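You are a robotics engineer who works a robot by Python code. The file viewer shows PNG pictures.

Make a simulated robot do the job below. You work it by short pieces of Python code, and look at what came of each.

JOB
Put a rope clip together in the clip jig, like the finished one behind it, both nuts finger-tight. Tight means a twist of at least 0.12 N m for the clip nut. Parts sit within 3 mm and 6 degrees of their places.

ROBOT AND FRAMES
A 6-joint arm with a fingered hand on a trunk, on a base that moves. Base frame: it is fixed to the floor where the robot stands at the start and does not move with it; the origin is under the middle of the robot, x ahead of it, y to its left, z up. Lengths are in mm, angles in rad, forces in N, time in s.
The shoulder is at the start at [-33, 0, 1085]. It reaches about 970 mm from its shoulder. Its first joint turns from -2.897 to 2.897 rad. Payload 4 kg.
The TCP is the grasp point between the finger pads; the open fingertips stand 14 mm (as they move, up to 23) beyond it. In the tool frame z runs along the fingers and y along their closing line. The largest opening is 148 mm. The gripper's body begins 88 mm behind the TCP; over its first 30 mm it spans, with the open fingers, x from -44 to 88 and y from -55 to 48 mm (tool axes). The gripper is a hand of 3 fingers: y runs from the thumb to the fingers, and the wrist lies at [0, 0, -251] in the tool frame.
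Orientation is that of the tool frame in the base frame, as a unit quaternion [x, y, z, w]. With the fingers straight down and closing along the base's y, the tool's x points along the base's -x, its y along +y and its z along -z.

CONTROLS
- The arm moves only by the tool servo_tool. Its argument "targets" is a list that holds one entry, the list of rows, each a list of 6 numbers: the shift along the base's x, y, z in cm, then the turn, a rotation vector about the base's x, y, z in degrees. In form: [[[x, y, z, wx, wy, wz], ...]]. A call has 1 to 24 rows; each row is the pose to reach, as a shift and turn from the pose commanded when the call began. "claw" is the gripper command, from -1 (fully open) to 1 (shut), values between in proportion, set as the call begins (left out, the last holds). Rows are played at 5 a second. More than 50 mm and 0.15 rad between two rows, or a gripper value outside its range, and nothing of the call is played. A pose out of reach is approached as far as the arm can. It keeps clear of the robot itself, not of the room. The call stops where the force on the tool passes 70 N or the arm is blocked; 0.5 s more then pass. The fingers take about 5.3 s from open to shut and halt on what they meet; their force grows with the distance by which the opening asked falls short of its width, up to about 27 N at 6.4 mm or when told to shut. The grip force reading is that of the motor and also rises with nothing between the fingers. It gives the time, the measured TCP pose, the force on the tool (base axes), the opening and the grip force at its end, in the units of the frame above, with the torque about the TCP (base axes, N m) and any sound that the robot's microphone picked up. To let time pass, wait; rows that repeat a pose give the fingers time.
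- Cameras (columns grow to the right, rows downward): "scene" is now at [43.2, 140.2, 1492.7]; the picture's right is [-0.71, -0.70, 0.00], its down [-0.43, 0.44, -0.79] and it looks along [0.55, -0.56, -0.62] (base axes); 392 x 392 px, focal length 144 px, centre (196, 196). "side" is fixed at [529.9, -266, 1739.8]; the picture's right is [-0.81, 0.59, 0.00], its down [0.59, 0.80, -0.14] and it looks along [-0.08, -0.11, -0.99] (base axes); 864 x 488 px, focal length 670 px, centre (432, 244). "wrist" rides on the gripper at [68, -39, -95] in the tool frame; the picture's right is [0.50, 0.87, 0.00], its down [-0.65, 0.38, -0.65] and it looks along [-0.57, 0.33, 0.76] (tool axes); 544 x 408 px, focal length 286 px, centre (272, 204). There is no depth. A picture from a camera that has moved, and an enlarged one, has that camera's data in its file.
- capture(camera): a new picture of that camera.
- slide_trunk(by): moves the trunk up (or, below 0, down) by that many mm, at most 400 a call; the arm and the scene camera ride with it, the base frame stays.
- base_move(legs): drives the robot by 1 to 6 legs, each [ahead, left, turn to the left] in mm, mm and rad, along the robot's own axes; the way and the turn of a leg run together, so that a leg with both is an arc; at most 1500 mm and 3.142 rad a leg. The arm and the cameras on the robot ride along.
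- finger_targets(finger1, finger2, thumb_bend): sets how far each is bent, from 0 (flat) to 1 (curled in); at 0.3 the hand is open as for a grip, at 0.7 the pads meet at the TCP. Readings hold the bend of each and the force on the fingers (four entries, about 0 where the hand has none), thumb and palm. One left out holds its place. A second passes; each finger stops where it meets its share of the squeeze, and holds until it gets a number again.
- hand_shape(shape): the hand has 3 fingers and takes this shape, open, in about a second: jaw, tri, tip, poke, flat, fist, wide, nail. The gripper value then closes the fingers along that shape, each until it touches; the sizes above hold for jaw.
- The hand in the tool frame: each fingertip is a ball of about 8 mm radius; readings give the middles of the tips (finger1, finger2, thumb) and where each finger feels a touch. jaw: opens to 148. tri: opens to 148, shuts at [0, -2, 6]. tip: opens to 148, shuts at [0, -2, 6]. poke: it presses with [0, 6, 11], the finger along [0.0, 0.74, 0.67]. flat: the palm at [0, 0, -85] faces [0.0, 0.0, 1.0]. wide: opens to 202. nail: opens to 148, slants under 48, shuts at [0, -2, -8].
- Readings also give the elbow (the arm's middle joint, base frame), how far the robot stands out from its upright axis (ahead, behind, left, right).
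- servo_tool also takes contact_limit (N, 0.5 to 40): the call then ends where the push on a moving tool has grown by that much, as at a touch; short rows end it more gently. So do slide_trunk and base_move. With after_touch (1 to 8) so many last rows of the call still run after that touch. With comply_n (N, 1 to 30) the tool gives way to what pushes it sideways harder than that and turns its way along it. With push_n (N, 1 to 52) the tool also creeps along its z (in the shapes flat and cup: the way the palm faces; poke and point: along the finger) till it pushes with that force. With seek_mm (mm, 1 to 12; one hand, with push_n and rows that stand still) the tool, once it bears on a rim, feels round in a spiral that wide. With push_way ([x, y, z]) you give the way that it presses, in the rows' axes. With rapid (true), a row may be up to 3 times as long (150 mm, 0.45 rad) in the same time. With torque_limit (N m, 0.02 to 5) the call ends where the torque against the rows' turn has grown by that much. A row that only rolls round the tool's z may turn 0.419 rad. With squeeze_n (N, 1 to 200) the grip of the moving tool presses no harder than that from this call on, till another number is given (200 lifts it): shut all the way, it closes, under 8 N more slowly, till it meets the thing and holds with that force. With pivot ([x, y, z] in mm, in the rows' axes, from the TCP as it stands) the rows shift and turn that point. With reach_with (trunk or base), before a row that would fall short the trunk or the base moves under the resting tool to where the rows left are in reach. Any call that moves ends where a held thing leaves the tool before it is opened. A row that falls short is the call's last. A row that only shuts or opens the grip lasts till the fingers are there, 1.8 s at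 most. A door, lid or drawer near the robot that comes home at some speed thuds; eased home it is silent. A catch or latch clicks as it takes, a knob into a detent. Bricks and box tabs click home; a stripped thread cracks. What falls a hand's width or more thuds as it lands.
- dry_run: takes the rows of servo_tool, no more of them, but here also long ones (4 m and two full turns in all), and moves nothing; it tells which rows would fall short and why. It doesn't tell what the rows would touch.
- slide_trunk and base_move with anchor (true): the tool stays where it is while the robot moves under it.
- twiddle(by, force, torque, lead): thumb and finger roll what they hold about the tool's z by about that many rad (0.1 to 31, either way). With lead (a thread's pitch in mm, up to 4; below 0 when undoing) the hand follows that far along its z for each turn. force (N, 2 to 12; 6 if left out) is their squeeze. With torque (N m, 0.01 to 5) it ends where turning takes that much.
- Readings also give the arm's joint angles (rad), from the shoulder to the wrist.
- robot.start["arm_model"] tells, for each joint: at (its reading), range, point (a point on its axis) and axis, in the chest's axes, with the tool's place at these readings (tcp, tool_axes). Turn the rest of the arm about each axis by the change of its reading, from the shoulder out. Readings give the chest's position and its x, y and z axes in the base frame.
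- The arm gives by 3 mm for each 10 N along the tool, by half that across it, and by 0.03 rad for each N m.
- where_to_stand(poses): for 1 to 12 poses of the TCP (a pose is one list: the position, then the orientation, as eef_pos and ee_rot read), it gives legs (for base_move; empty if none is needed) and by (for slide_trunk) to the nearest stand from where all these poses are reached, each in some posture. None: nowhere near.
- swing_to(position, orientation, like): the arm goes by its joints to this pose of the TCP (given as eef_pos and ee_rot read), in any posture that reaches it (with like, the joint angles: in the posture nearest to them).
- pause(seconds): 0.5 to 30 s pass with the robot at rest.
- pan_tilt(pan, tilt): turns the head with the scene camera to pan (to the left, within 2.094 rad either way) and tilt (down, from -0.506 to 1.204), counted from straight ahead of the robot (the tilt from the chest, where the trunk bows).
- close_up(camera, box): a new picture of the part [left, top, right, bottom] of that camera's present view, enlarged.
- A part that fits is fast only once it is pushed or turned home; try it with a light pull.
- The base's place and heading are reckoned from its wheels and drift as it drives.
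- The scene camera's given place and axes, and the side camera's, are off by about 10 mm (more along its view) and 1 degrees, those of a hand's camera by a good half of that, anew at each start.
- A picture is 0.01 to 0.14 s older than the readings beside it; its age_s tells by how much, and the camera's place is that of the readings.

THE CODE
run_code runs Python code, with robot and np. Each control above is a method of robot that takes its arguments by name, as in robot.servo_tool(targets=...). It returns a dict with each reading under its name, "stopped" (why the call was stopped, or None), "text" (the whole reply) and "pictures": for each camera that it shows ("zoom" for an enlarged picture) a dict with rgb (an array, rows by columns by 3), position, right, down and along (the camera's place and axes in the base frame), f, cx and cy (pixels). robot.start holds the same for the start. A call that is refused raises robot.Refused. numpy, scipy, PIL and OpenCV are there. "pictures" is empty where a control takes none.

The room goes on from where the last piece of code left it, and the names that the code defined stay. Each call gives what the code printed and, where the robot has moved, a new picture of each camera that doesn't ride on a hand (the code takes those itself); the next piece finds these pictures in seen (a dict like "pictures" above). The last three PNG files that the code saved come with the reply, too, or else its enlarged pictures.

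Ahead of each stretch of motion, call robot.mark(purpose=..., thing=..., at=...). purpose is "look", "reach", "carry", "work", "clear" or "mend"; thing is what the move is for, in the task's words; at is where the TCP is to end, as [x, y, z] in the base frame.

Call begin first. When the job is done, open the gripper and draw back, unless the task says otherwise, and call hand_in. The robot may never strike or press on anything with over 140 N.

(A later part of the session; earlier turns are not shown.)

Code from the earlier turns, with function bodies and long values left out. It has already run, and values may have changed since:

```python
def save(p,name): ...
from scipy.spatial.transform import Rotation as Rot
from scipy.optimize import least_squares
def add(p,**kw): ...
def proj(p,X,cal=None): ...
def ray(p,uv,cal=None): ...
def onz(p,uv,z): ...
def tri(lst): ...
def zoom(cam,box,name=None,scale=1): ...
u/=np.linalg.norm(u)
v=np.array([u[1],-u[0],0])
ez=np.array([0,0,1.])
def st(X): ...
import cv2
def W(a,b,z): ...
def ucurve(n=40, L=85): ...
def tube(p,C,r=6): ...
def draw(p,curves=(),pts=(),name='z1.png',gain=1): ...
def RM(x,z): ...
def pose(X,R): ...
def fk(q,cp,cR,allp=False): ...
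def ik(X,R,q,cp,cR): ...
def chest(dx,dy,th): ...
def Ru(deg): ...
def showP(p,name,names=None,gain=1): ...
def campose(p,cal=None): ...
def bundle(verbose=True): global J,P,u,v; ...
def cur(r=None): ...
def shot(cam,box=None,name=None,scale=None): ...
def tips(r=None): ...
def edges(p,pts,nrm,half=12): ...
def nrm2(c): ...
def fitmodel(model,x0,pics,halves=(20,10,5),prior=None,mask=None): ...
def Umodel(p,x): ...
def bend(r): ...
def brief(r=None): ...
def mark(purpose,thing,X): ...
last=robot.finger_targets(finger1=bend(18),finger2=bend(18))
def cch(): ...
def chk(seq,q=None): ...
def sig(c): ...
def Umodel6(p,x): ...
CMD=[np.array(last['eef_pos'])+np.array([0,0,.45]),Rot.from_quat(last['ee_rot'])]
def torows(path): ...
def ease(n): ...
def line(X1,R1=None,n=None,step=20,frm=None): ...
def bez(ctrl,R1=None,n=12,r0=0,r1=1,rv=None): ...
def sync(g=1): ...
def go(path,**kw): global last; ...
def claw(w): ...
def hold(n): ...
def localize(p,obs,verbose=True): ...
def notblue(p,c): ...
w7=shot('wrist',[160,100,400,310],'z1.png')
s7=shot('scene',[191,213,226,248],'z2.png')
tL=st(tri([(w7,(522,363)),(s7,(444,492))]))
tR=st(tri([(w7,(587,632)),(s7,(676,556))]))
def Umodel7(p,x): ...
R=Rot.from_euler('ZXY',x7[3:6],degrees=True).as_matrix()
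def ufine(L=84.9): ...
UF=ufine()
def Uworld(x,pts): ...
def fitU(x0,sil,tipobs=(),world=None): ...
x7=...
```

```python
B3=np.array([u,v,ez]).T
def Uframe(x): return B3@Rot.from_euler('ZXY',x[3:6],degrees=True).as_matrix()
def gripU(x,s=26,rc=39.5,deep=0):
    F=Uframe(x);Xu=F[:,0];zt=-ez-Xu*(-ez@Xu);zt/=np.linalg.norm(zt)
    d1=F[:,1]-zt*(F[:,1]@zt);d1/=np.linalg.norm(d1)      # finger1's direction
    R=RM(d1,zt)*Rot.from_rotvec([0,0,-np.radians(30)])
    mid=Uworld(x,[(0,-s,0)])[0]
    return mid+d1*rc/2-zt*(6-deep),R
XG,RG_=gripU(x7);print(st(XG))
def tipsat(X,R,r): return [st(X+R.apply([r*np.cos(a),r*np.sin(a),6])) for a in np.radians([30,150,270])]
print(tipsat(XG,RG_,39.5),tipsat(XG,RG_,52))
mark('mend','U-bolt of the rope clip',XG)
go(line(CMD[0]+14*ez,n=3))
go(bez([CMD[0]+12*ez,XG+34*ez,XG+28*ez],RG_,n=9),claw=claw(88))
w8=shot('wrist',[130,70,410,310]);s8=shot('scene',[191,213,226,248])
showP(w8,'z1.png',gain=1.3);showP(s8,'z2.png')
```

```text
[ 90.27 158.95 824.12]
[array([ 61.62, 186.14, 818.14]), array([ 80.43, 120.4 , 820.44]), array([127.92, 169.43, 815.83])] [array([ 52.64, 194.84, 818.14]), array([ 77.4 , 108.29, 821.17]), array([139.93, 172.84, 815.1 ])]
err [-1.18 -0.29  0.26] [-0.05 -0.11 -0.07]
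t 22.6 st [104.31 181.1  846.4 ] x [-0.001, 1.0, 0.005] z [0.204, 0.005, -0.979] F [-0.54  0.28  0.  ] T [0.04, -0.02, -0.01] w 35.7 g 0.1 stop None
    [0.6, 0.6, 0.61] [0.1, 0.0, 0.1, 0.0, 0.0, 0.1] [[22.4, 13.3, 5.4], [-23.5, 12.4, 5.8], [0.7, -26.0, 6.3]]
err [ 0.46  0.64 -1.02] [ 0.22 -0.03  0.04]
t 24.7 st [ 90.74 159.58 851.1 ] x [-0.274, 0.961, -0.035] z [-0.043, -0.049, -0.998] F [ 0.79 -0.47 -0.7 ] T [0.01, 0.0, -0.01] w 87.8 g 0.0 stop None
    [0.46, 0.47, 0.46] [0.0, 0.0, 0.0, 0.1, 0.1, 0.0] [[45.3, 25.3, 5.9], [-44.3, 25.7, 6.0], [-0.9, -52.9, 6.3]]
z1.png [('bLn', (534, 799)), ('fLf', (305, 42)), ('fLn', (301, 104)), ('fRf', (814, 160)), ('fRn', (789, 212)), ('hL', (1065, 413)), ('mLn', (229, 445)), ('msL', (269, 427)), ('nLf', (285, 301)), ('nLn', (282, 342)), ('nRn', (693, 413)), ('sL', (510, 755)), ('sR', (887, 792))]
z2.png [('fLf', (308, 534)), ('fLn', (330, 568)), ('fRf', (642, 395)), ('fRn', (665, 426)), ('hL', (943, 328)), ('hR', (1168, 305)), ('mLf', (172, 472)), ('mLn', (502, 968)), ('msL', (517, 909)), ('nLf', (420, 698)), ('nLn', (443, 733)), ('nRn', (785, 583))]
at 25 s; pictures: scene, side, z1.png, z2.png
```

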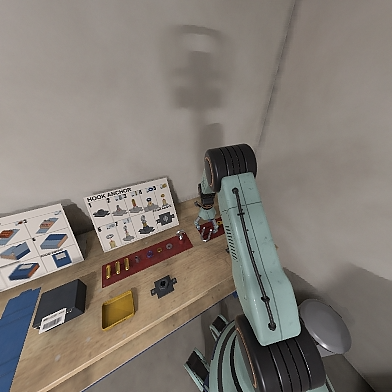

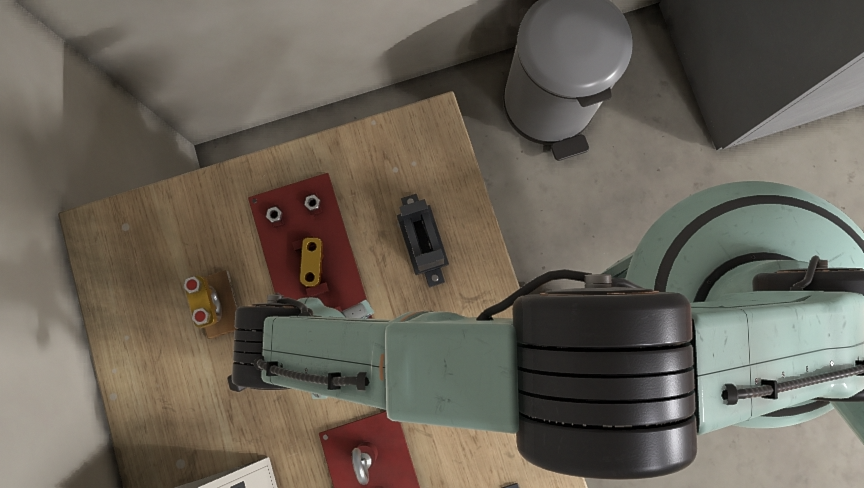

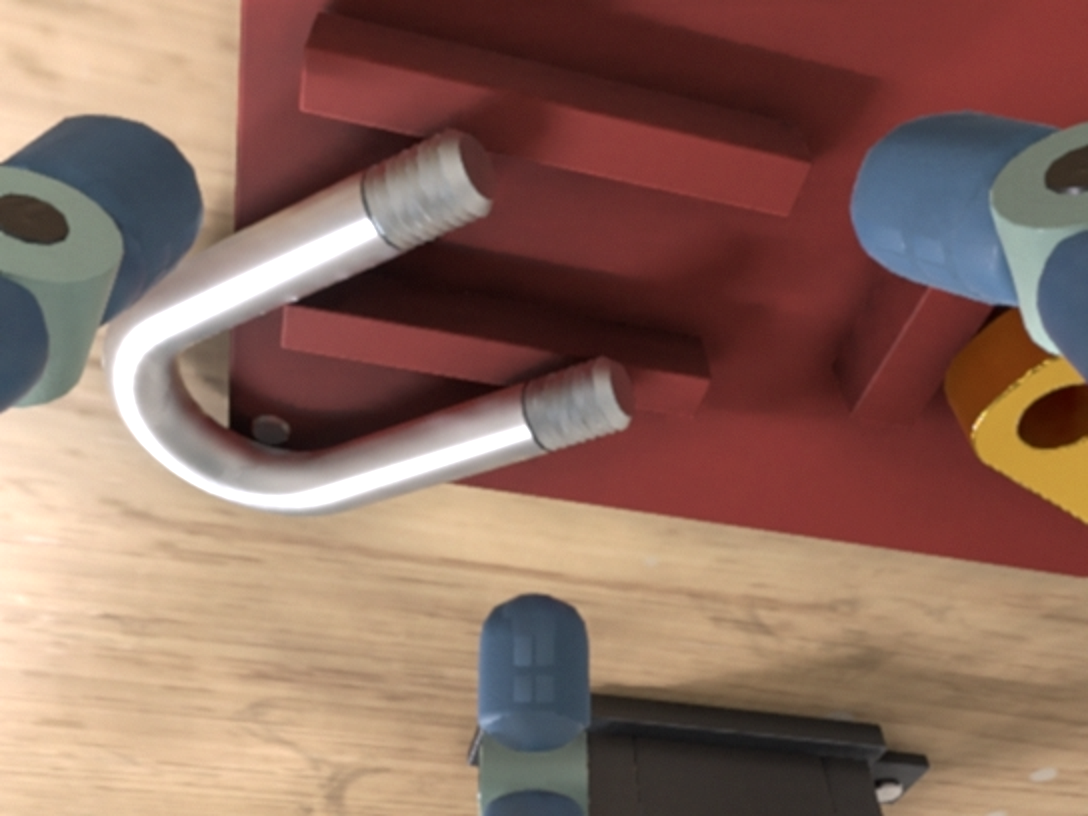

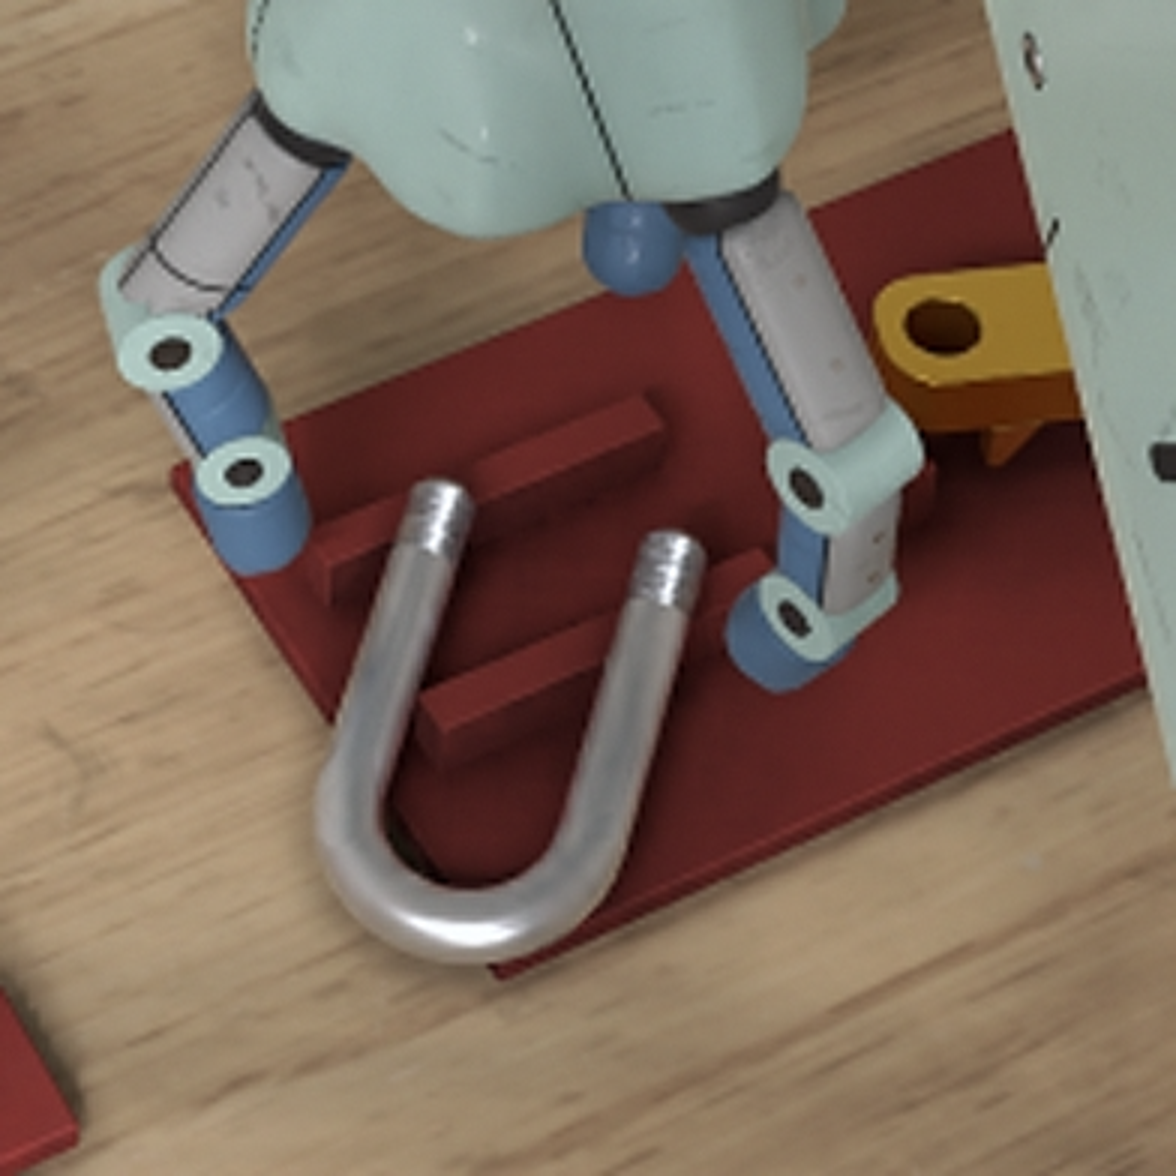

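```python
localize(w8,[(w8,'msL',(271,430)),(w8,'fLf',(306,46)),(w8,'fLn',(301,108)),(w8,'fRf',(812,163)),(w8,'fRn',(788,215)),(w8,'nLn',(282,347)),(w8,'nLf',(285,305)),(w8,'nRn',(693,416)),(w8,'sR',(888,792))])
x8=fitU(x7,[(w8,[(350,176),(250,226),(150,292),(104,360),(130,440),(215,503),(300,516),(420,490),(530,460),(510,386),(400,420),(300,451),(220,425),(180,370),(240,322),(380,262)]),(s7,[(395,545),(350,690),(316,790),(323,870),(384,941),(470,964),(560,940),(626,860),(660,735),(688,620),(455,565),(420,690),(386,800),(410,867),(470,886),(540,865),(573,770),(619,620)])],[(w8,1,(478,165)),(w8,-1,(622,389))])
XG,RG_=gripU(x8,s=26.5,deep=.3);print(st(XG),tipsat(XG,RG_,39.5))
go(line(XG,RG_,n=8),contact_limit=4,squeeze_n=14)
if not last['stopped']:
    last=robot.finger_targets(finger2=0.57,thumb_bend=0.57);brief()
w9=shot('wrist',[130,90,410,330],'z1.png');s9=shot('scene',[191,213,226,248],'z2.png')
```

```text
loc [ 0.12 -0.4  -0.35  0.2  -0.25  0.6 ] [-0.79  0.41 -0.58  0.68 -0.38  0.26  0.59  0.13  0.16  0.05  0.45 -1.32  0.68  0.03  0.12 -0.85 -0.42  0.51]
U [ 86.02 162.85 822.86  45.36   9.92   3.23] res [ 0.    0.19 -1.6  -0.32  0.67  0.73 -0.56 -0.25  0.44  0.1   0.91  0.54 -0.01 -0.03 -0.46  0.04 -0.57 -0.81 -0.26  0.05  0.04 -0.23 -0.09  0.03 -0.01 -0.54
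 -0.42  0.19  0.15  0.18  0.53 -0.48  0.43 -0.15  0.02  0.02 -0.01  0.4   0.26 -0.36]
[ 90.63 158.48 823.99] [array([ 62.03, 185.72, 818.  ]), array([ 80.82, 119.96, 819.89]), array([128.35, 169.03, 816.1 ])]
err [-0.47  1.61 -0.19] [-0.02 -0.03  0.2 ]
t 26.7 st [ 90.17 160.09 823.8 ] x [-0.271, 0.962, -0.027] z [-0.039, -0.039, -0.998] F [ 1.2  -0.19 -0.2 ] T [-0.01, 0.02, -0.01] w 87.8 g 0.2 stop None
    [0.46, 0.47, 0.46] [0.1, 0.0, 0.0, 0.0, 0.0, 0.0] [[45.3, 25.3, 5.9], [-44.3, 25.7, 6.0], [-0.9, -52.9, 6.3]]
t 28.0 st [ 92.  159.9 823.7] x [-0.276, 0.961, -0.023] z [-0.039, -0.035, -0.999] F [ 3.26  0.92 -0.6 ] T [0.0, 0.0, -0.05] w 59.3 g 7.2 stop None
    [0.46, 0.53, 0.56] [0.0, 5.8, 0.0, 0.1, 9.0, 0.0] [[45.3, 25.3, 5.9], [-33.1, 20.1, 6.8], [-0.4, -34.4, 5.6]]
    mean force: [0.43, 0.82, 0.22]
    touch: [-, [-30.6, 15.6, 6.5], [-3.2, -29.6, 3.8]]
at 28 s; pictures: scene, side, z1.png, z2.png
```

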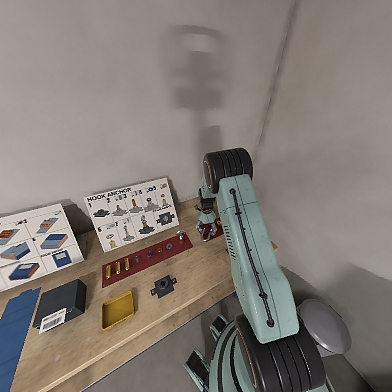

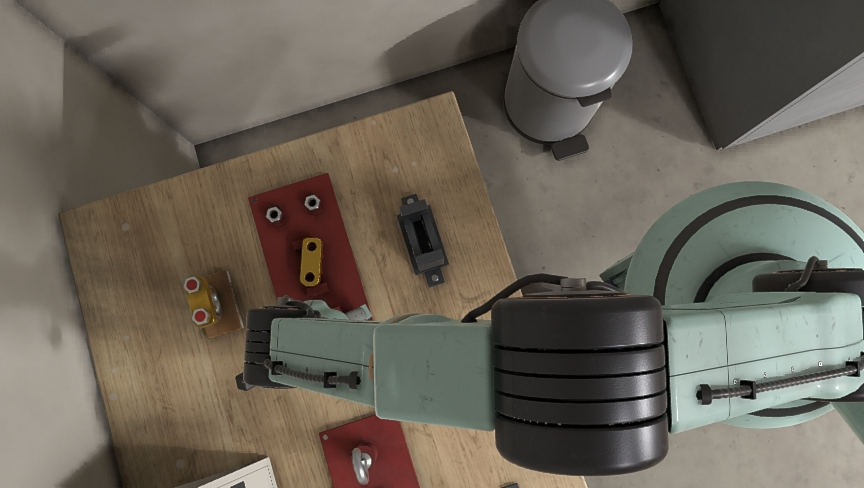

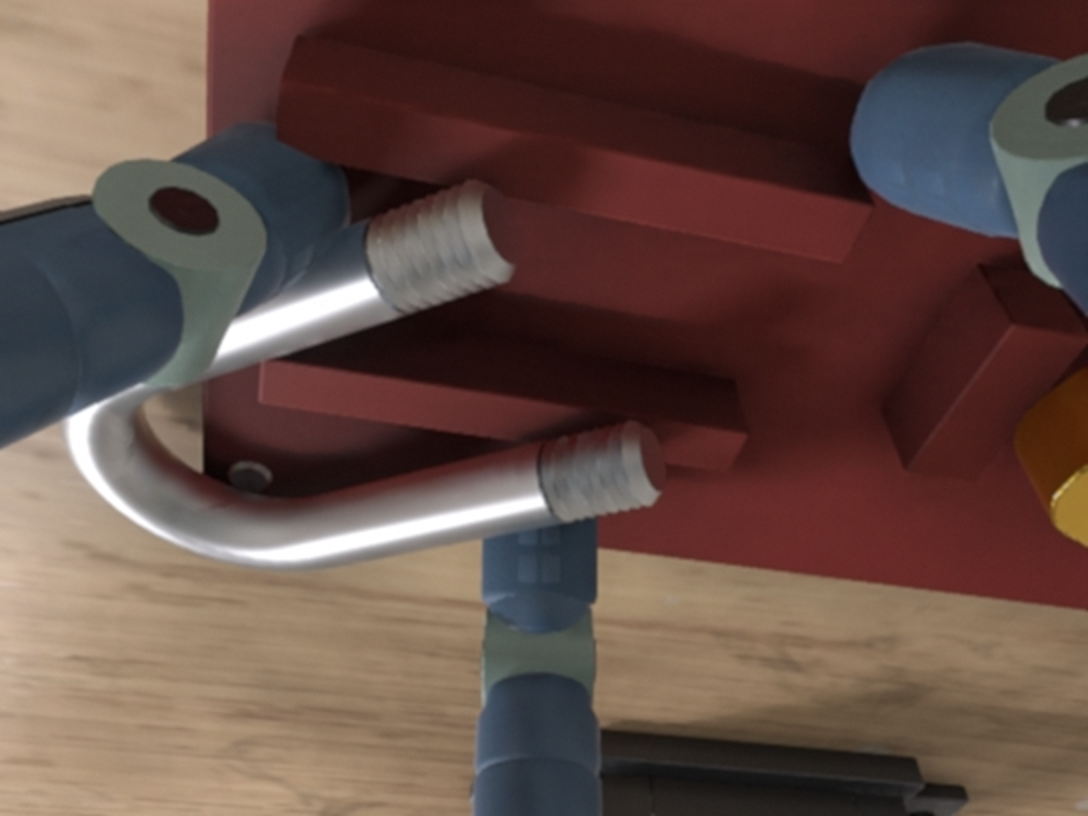

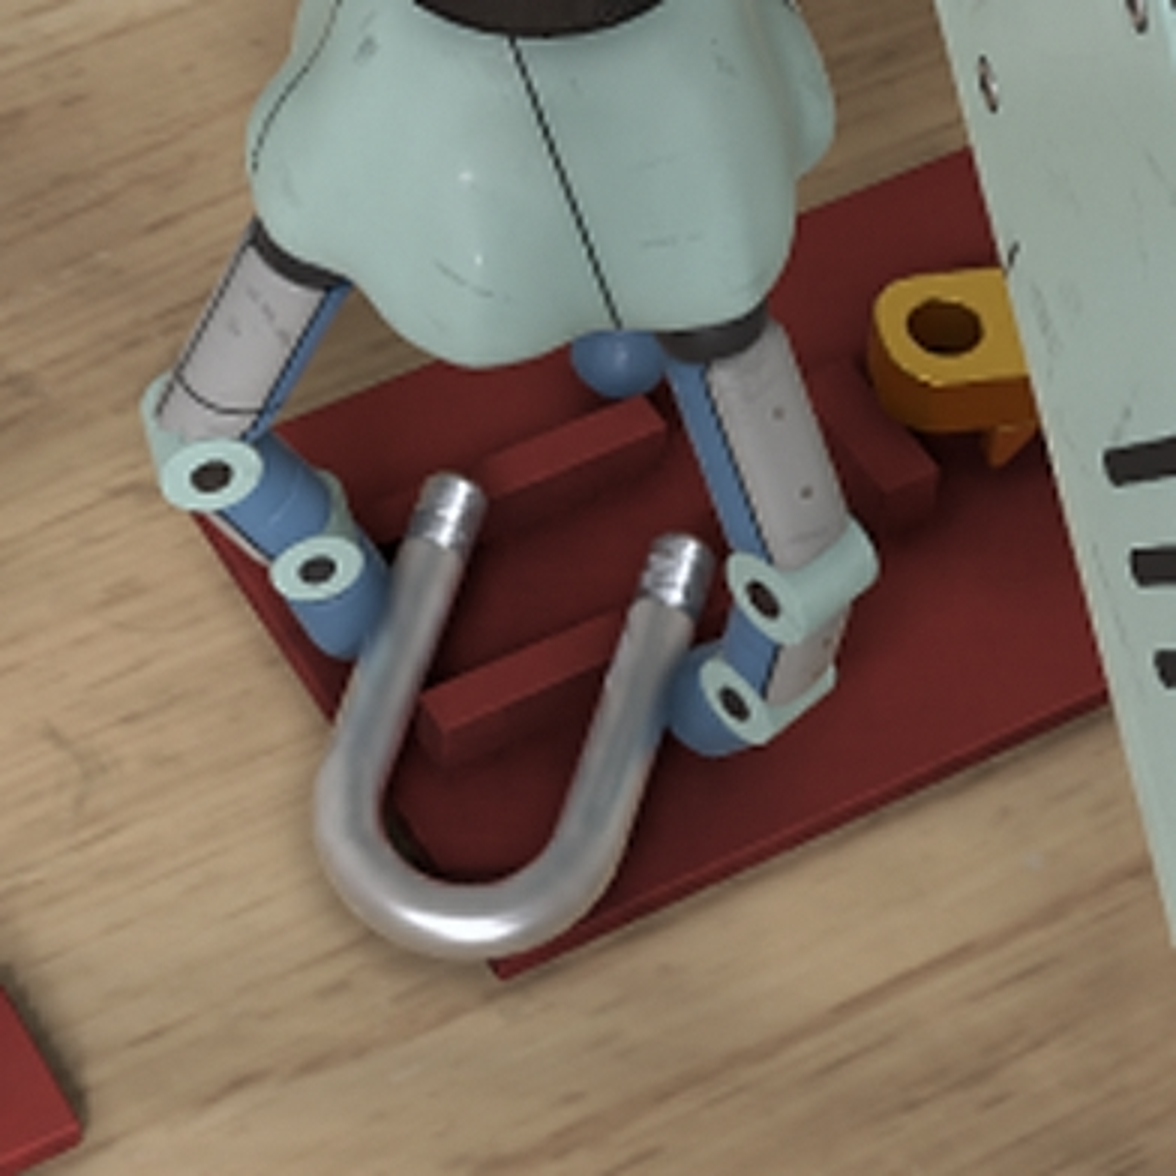

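```python
Yh=Uframe(x8)[:,1].copy();Yh[2]=0;Yh/=np.linalg.norm(Yh)
A0=CMD[0].copy()
def arc(a): a=np.radians(a);a0=np.radians(10);return A0+52.5*((np.cos(a)-np.cos(a0))*Yh+(np.sin(a)-np.sin(a0))*ez)
mark('carry','U-bolt into the clip jig',W(0,0,885))
go([(arc(10+32*s),CMD[1]) for s in ease(7)])
w10=shot('wrist',[110,90,390,330],'z1.png');s10=shot('scene',[189,213,224,248],'z2.png')
```

```text
err [-0.14  2.24  0.66] [-0.05 -0.13  0.03]
t 29.7 st [ 99.38 152.29 850.6 ] x [-0.273, 0.962, -0.025] z [-0.039, -0.037, -0.999] F [-0.06  0.13 -1.2 ] T [-0.05, -0.01, -0.02] w 58.6 g 8.6 stop None
    [0.46, 0.52, 0.56] [0.0, 8.2, 0.1, 0.0, 8.3, 0.0] [[45.3, 25.3, 5.9], [-32.9, 21.1, 7.8], [0.3, -32.4, 5.1]]
    touch: [-, [-32.6, 16.4, 6.3], [-3.5, -28.1, 4.3]]
at 30 s; pictures: scene, side, z1.png, z2.png
```

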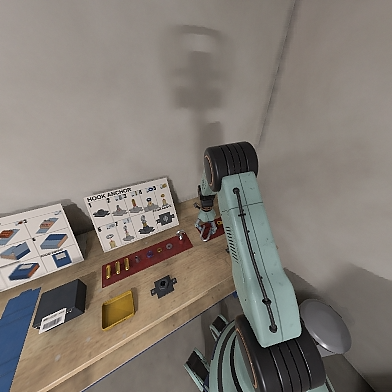

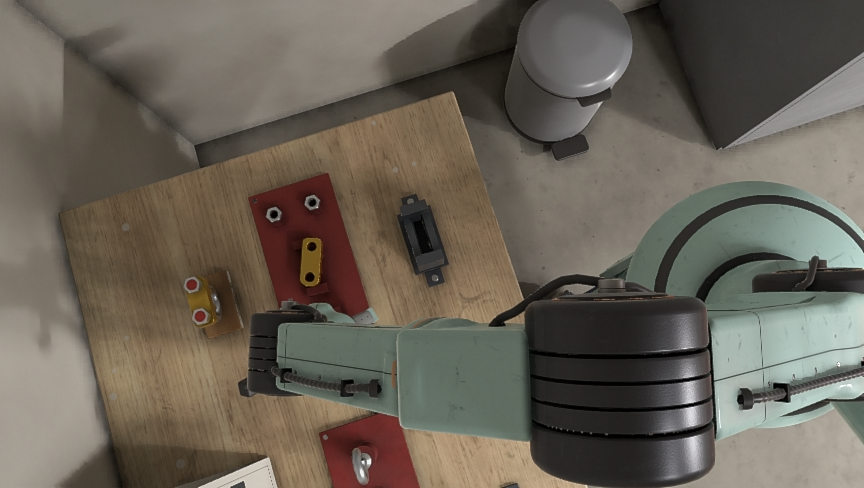

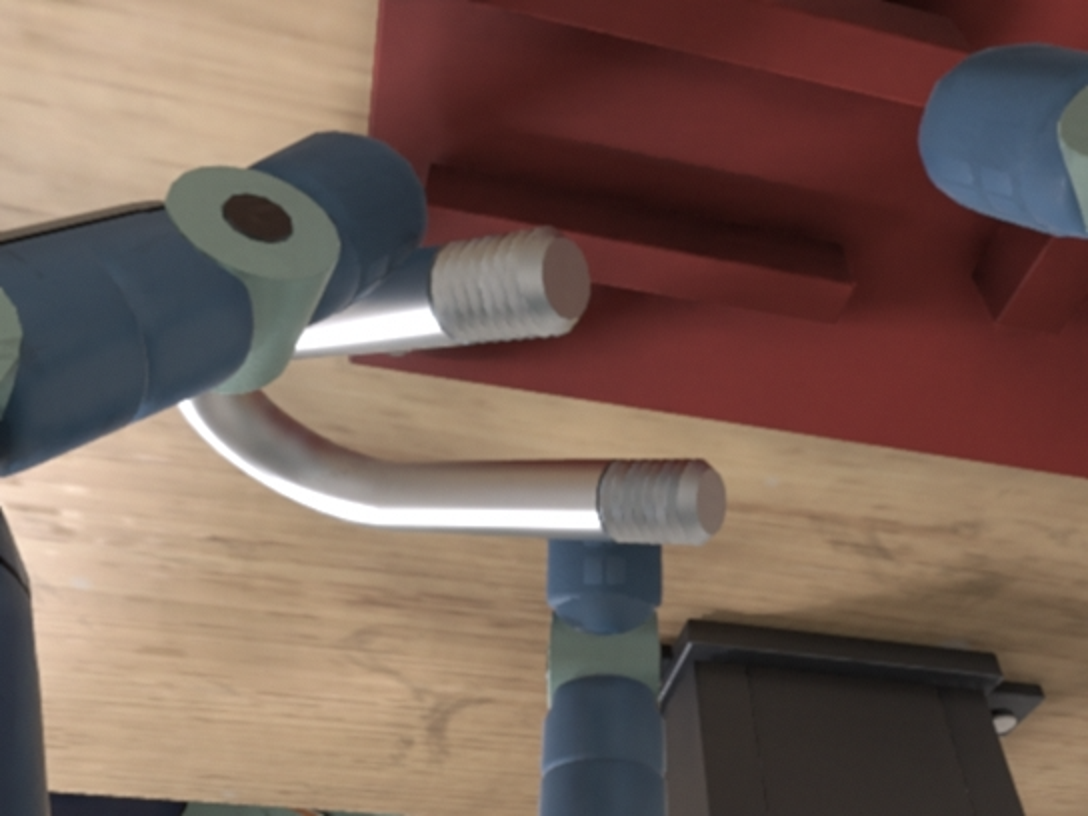

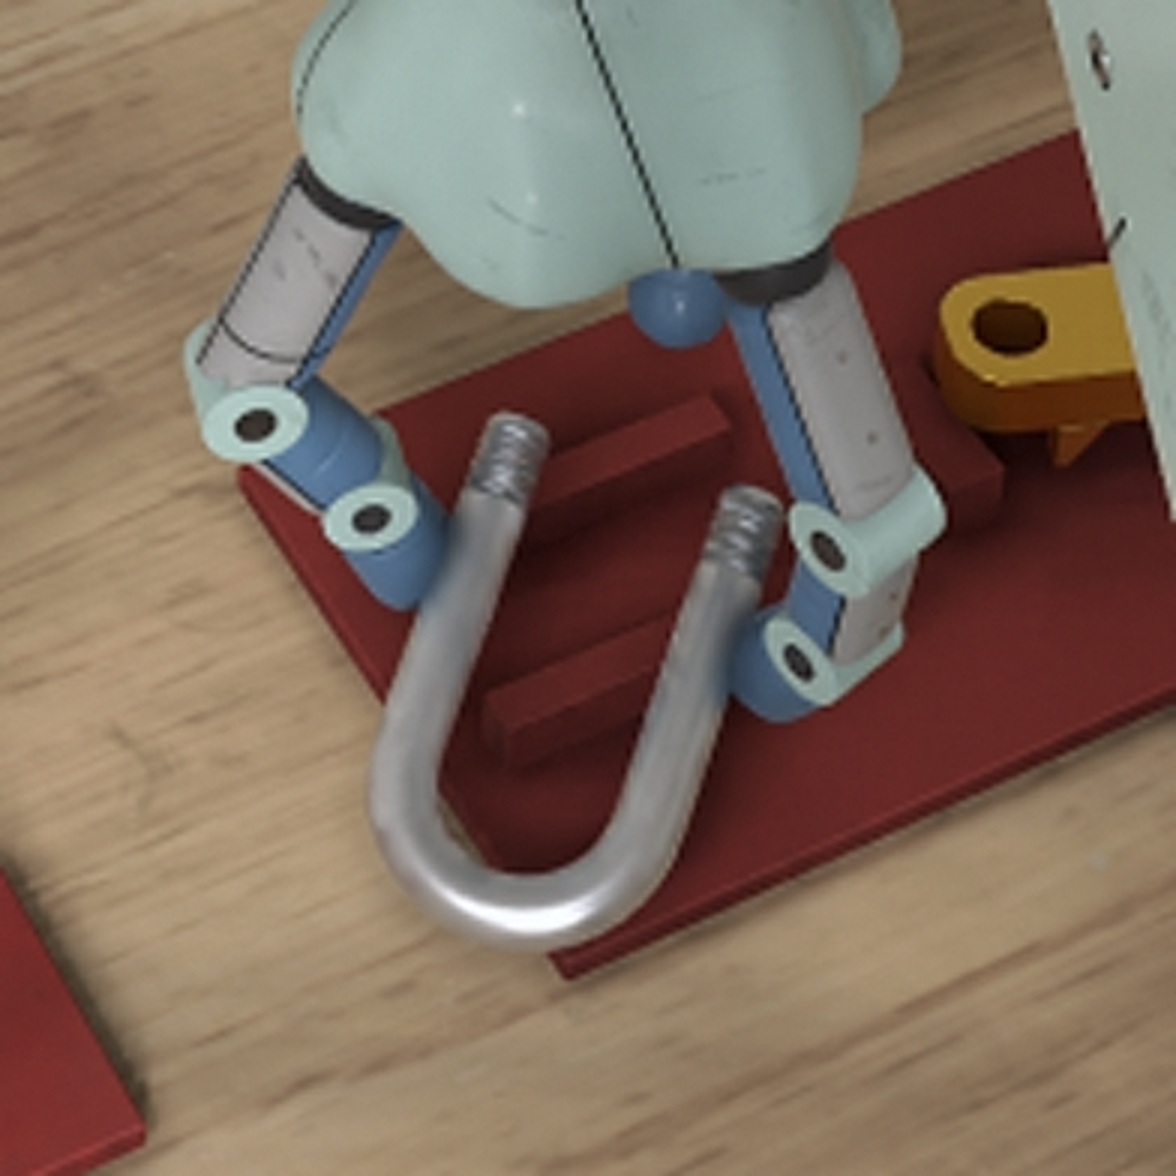

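```python
localize(w10,[(w10,'mLn',(350,361)),(w10,'nLf',(427,206)),(w10,'nRn',(836,323)),(w10,'sR',(1003,722))])
localize(s10,[(s10,'mLn',(568,972)),(s10,'mLf',(239,473)),(s10,'hL',(1010,327)),(s10,'nLn',(508,735))])
x10=fitU([94,156,853,45,22,2],[(w10,[(420,249),(310,357),(440,347),(262,392),(320,439),(400,463),(580,461),(182,412),(250,480),(350,522),(450,533),(570,539)]),(s10,[(463,500),(395,680),(368,800),(392,878),(450,933),(530,950),(610,925),(670,865),(720,725),(758,595),(524,520),(480,660),(440,780),(470,853),(530,874),(590,850),(630,780),(695,580)])],[(w10,1,(566,280)),(w10,-1,(711,501))])
def inhand(x,p=None):
    X,R=(CMD if p is None else p);return R.inv().apply(W(*x[:3])-X),R.inv()*Rot.from_matrix(Uframe(x)@np.diag([-1,1,1]))
print(np.linalg.det(B3))
hp,hR=inhand(x10);print(hp,hR.as_matrix())
def handfor(x,hp,hR):
    R=Rot.from_matrix(Uframe(x)@np.diag([-1,1,1]))*hR.inv();return W(*x[:3])-R.apply(hp),R
F=Uframe(x10);print('tips in U',(tips()-W(*x10[:3]))@F)
chk([handfor([70,120,900,30,45,0],hp,hR),handfor([35,60,950,15,68,0],hp,hR),handfor([0,0,962,0,90,0],hp,hR),handfor([0,0,900,0,90,0],hp,hR)])
```

```text
loc [-1.17 -0.63  0.76 -0.47 -0.36  1.14] [ 2.1   0.03 -1.32 -0.55 -0.29  0.03 -0.69  0.73]
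loc [ 0.29 -0.24  0.91 -0.05  0.04  0.16] [ 0.36 -2.21 -0.69  0.8  -0.45  1.79  0.8  -0.24]
U [ 93.09 150.24 855.37  49.33  22.91   0.49] res [-0.16 -0.55 -0.05 -0.18 -0.54 -0.06 -0.21 -0.39  0.3  -0.54 -0.65 -0.35 -1.14 -0.29 -0.31  0.03  0.11 -0.41 -0.82 -0.59 -0.22 -0.69 -0.09  0.5   0.19  0.19
  0.16  0.08 -0.63 -0.72  0.54  0.24 -0.38  0.76 -0.18 -0.9 ]
-1.0
[ 1.15  6.52 -4.96] [[-0.55  0.76 -0.34]
 [ 0.83  0.53 -0.18]
 [ 0.05 -0.38 -0.92]]
tips in U [[  9.49  40.39 -28.5 ]
 [-30.45 -21.85  -2.68]
 [ 32.54 -23.82  -2.04]]
   [ 75.07 120.31 893.48] [ 0.62  0.3   0.    2.2  -0.29  0.15  1.52] 0.0 wrist-trunk 417 OK
   [ 39.27  61.63 943.11] [ 0.92  0.15  0.    2.58 -0.55 -0.56  1.32] 0.0 wrist-trunk 289 LIMIT
   [  4.55   3.01 955.79] [ 1.43  0.47  0.    2.64 -1.09 -1.31  1.06] 0.0 wrist-trunk 256 LIMIT
   [  4.55   3.01 893.79] [ 1.39  0.71  0.    2.6  -1.02 -1.41  0.88] 0.0 wrist-trunk 256 LIMIT
at 30 s; pictures: none, as the robot has not moved
```

```python
w10b=shot('wrist',[110,90,390,330],'z1.png')
print(np.abs(cv2.GaussianBlur(w10b['rgb'],(0,0),3).astype(int)-cv2.GaussianBlur(w10['rgb'],(0,0),3)).max())
MID=np.mean(np.array(last['fingertips'])[1:],0);AXH=np.array(last['fingertips'][2])-np.array(last['fingertips'][1]);AXH/=np.linalg.norm(AXH);print(MID,AXH,hR.apply([-1,0,0]))
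def handtilt(midW,tilt,yaw=0,ax=None):
    a=hR.apply([-1,0,0]) if ax is None else ax
    zt=np.array([0,0,1.]);zt=zt-a*(zt@a);zt/=np.linalg.norm(zt)
    A=np.array([a,zt,np.cross(a,zt)]).T;z2=Ru(tilt).apply(-ez);Bm=np.array([u,z2,np.cross(u,z2)]).T
    R=Rot.from_rotvec([0,0,np.radians(yaw)])*Rot.from_matrix(Bm@A.T);return midW-R.apply(MID),R
for t in (0,20,30,40,50):
    print(t);chk([handtilt(W(0,20,935),t),handtilt(W(0,0,900),t),handtilt(W(0,0,873),t)])
```

```text
4
[-16.3   -5.65   6.45] [ 0.53 -0.85 -0.04] [ 0.55 -0.83 -0.05]
0
   [  4.64  36.7  941.24] [0.9  0.27 0.   2.02 0.13 0.73 0.3 ] 0.0 wrist-trunk 454 OK
   [  4.64  16.7  906.24] [0.92 0.31 0.   2.1  0.16 0.61 0.26] 0.0 wrist-trunk 436 OK
   [  4.64  16.7  879.24] [0.91 0.36 0.   2.11 0.17 0.55 0.25] 0.0 wrist-trunk 436 OK
20
   [  4.64  33.56 946.57] [ 1.04  0.16  0.    2.26  0.81  0.46 -0.41] 0.0 wrist-trunk 379 OK
   [  4.64  13.56 911.57] [ 1.06  0.22  0.    2.34  1.04  0.39 -0.68] 0.0 wrist-trunk 362 OK
   [  4.64  13.56 884.57] [ 1.05  0.29  0.    2.35  1.24  0.35 -0.89] 0.0 wrist-trunk 362 OK
30
   [  4.64  31.34 948.75] [ 1.12  0.15  0.    2.37 -1.78 -0.47  2.15] 0.0 wrist-trunk 345 OK
   [  4.64  11.34 913.75] [ 1.14  0.22  0.    2.44 -1.53 -0.48  1.84] 0.0 wrist-trunk 330 OK
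   [  4.64  11.34 886.75] [ 1.13  0.3   0.    2.45 -1.35 -0.48  1.65] 0.0 wrist-trunk 330 OK
40
   [  4.64  28.78 950.51] [ 1.19  0.17  0.    2.47 -1.38 -0.62  1.68] 0.0 wrist-trunk 317 OK
   [  4.64   8.78 915.51] [ 1.23  0.27  0.    2.52 -1.22 -0.68  1.45] 0.0 wrist-trunk 303 OK
   [  4.64   8.78 888.51] [ 1.21  0.36  0.    2.53 -1.1  -0.71  1.32] 0.0 wrist-trunk 303 OK
50
   [  4.64  25.95 951.8 ] [ 1.27  0.24  0.    2.55 -1.16 -0.85  1.39] 0.0 wrist-trunk 293 OK
   [  4.64   5.95 916.8 ] [ 1.31  0.36  0.    2.58 -1.09 -0.93  1.22] 0.0 wrist-trunk 281 LIMIT
   [  4.64   5.95 889.8 ] [ 1.29  0.46  0.    2.58 -1.01 -0.97  1.12] 0.0 wrist-trunk 281 LIMIT
at 30 s; pictures: z1.png
```

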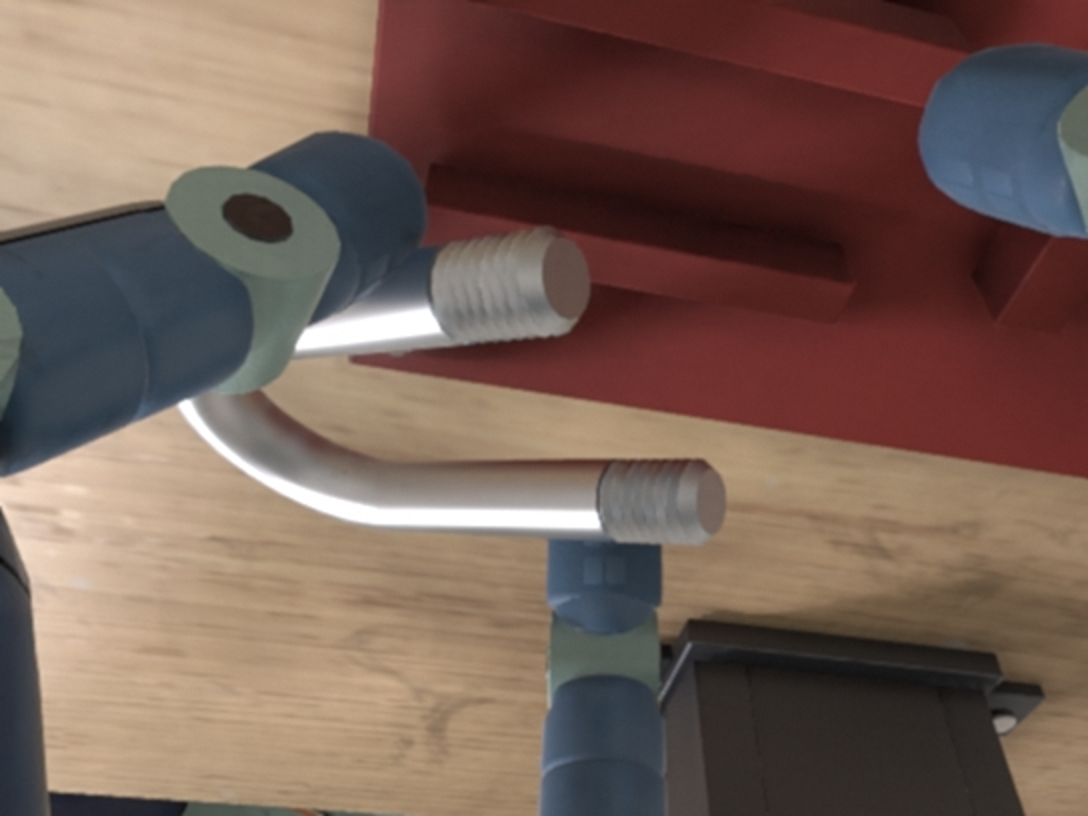

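```python
from math import comb
M0=CMD[0]+CMD[1].apply(MID);print(st(M0))
ctrl=np.array([M0,M0+70*ez,W(70,100,945),W(0,32,928)])
Rs=handtilt(M0,0,49.3)[1];dR=(CMD[1]*Rs.inv()).as_rotvec();print(np.degrees(dR))
def sm(k): k=np.clip(k,0,1);return 3*k*k-2*k**3
path=[];n=20
for t in np.arange(1,n+1)/n:
    s=.6*sm(t)+.4*t;M=sum(comb(3,i)*s**i*(1-s)**(3-i)*ctrl[i] for i in range(4))
    R=Rot.from_rotvec(dR*(1-sm(t)))*handtilt(M,38*sm((t-.25)/.75),49.3*(1-sm((t-.08)/.62)))[1]
    path.append((M-R.apply(MID),R))
chk(path[1::2]);d=robot.dry_run(targets=[torows(path)])['text'];print(d)
if d.startswith('every row'):
    go(path)
    w11=shot('wrist',None,'z1.png');s11=shot('scene',[200,205,260,265],'z2.png')
```

```text
[109.12 136.33 843.87]
[ -0.57  -0.1  -98.82]
   [ 99.76 150.79 861.69] [0.59 0.54 0.   1.78 0.06 0.72 1.48] 0.0 wrist-trunk 536 OK
   [ 98.53 149.37 877.65] [0.6  0.5  0.   1.78 0.06 0.75 1.43] 0.0 wrist-trunk 534 OK
   [ 94.18 145.04 895.29] [0.61 0.46 0.   1.79 0.06 0.76 1.39] 0.0 wrist-trunk 528 OK
   [ 86.38 136.9  912.69] [0.62 0.39 0.   1.86 0.03 0.71 1.37] 0.0 wrist-trunk 508 OK
   [ 75.21 124.71 927.6 ] [ 0.64  0.31  0.    1.97 -0.02  0.58  1.34] 0.0 wrist-trunk 475 OK
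   [ 61.41 108.86 938.4 ] [ 0.68  0.22  0.    2.12 -0.02  0.39  1.21] 0.0 wrist-trunk 431 OK
   [ 46.28  90.32 944.52] [0.77 0.15 0.   2.27 0.47 0.19 0.5 ] 0.0 wrist-trunk 384 OK
   [ 30.61  70.77 946.38] [ 0.92  0.13  0.    2.38  1.6   0.28 -0.91] 0.0 wrist-trunk 349 OK
   [ 15.79  53.29 945.32] [ 1.07  0.16  0.    2.42  1.76  0.48 -1.3 ] 0.0 wrist-trunk 334 OK
   [  4.64  41.32 943.2 ] [ 1.15  0.19  0.    2.43  1.75  0.57 -1.4 ] 0.0 wrist-trunk 331 OK
every row is in reach
fingertips at the last pose, as now bent (base frame): [[546.0, -412.0, 970.0], [483.0, -433.0, 928.0], [502.0, -373.0, 928.0]]
err [ 1.66 -0.27  1.  ] [ 0.3   0.26 -0.01]
t 34.0 st [  6.29  41.05 944.2 ] x [0.552, 0.675, 0.49] z [-0.044, 0.61, -0.791] F [-0.03 -0.73 -1.3 ] T [0.01, -0.02, -0.01] w 58.6 g 7.9 stop None
    [0.46, 0.52, 0.56] [0.0, 7.8, 0.1, 0.0, 7.8, 0.1] [[45.3, 25.3, 5.9], [-32.9, 21.1, 7.8], [0.3, -32.4, 5.1]]
    touch: [-, [-31.5, 15.4, 6.2], [-2.9, -28.1, 4.1]]
at 34 s; pictures: scene, side, z1.png, z2.png
```

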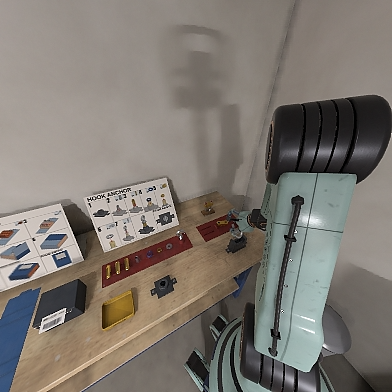

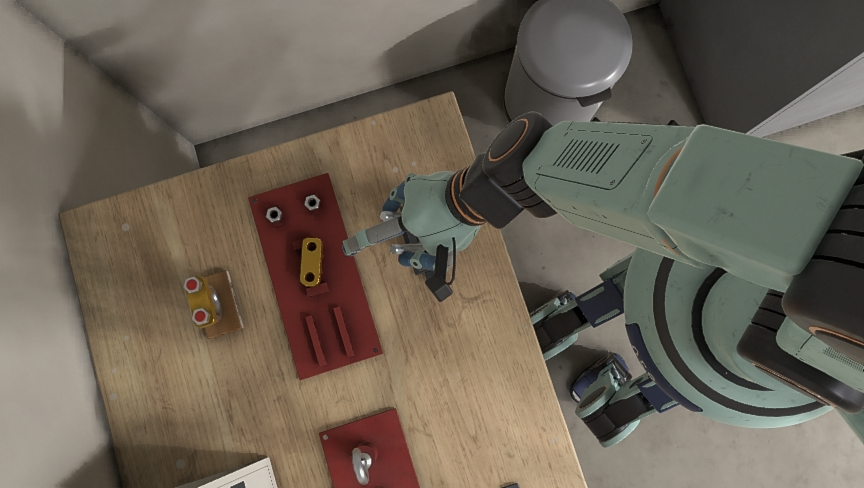

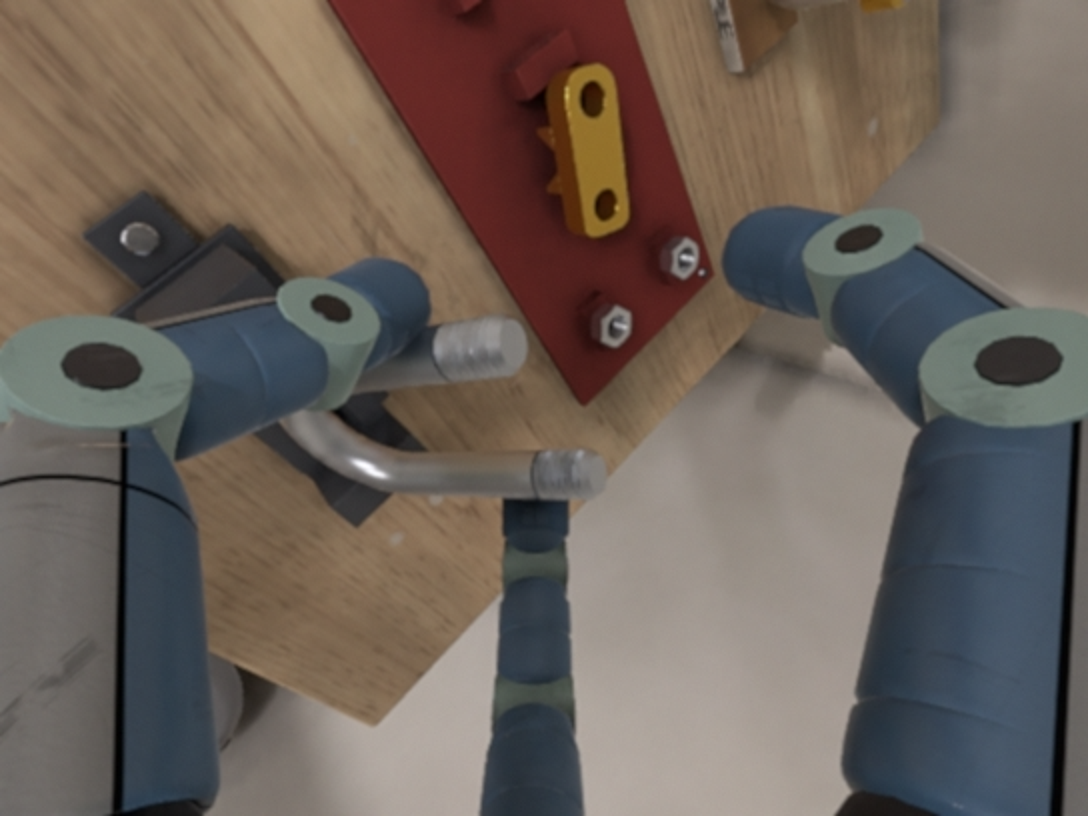

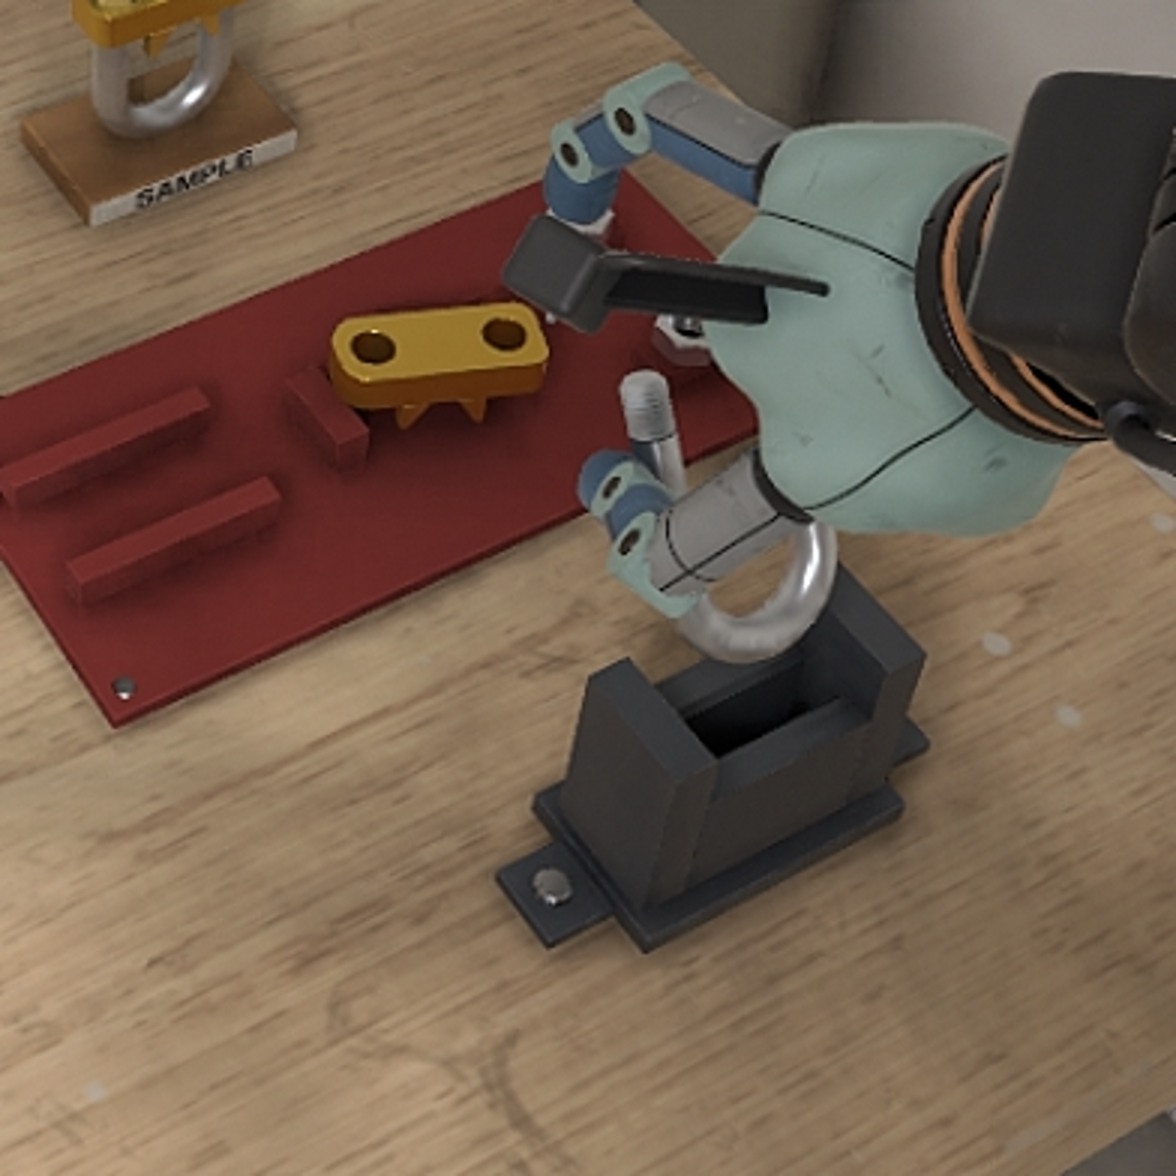

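```python
w11a=shot('wrist',[30,20,380,283]);d11=shot('side',[362,198,442,278],'z2.png');s11a=shot('scene',[220,218,256,254])
showP(w11a,'z1.png',gain=1.3);showP(s11a,'z3.png',gain=1.3)
```

```text
z1.png [('Lif', (345, 412)), ('Lin', (182, 544)), ('Lof', (291, 354)), ('Lon', (116, 491)), ('Rif', (535, 609)), ('Rin', (409, 725)), ('Rof', (569, 645)), ('Ron', (450, 758)), ('bLn', (68, 429)), ('hL', (820, 93)), ('hR', (841, 257)), ('mRf', (1012, 366)), ('mRn', (809, 571)), ('msR', (998, 364)), ('nf', (967, 342)), ('nn', (859, 447)), ('sL', (115, 306)), ('sR', (468, 639)), ('slRf', (466, 601)), ('slRn', (411, 654)), ('wRn', (381, 681))]
z3.png [('Lif', (396, 673)), ('Lin', (541, 844)), ('Lof', (330, 704)), ('Lon', (475, 878)), ('Rif', (675, 535)), ('Rin', (827, 699)), ('Rof', (737, 505)), ('Ron', (890, 666)), ('bLn', (429, 1146)), ('hR', (187, 133)), ('mRn', (752, 220)), ('nn', (498, 115)), ('sL', (268, 1050)), ('sR', (813, 770)), ('slRf', (680, 655)), ('slRn', (753, 732)), ('wRn', (794, 778))]
at 34 s; pictures: z2.png, z1.png, z3.png
```

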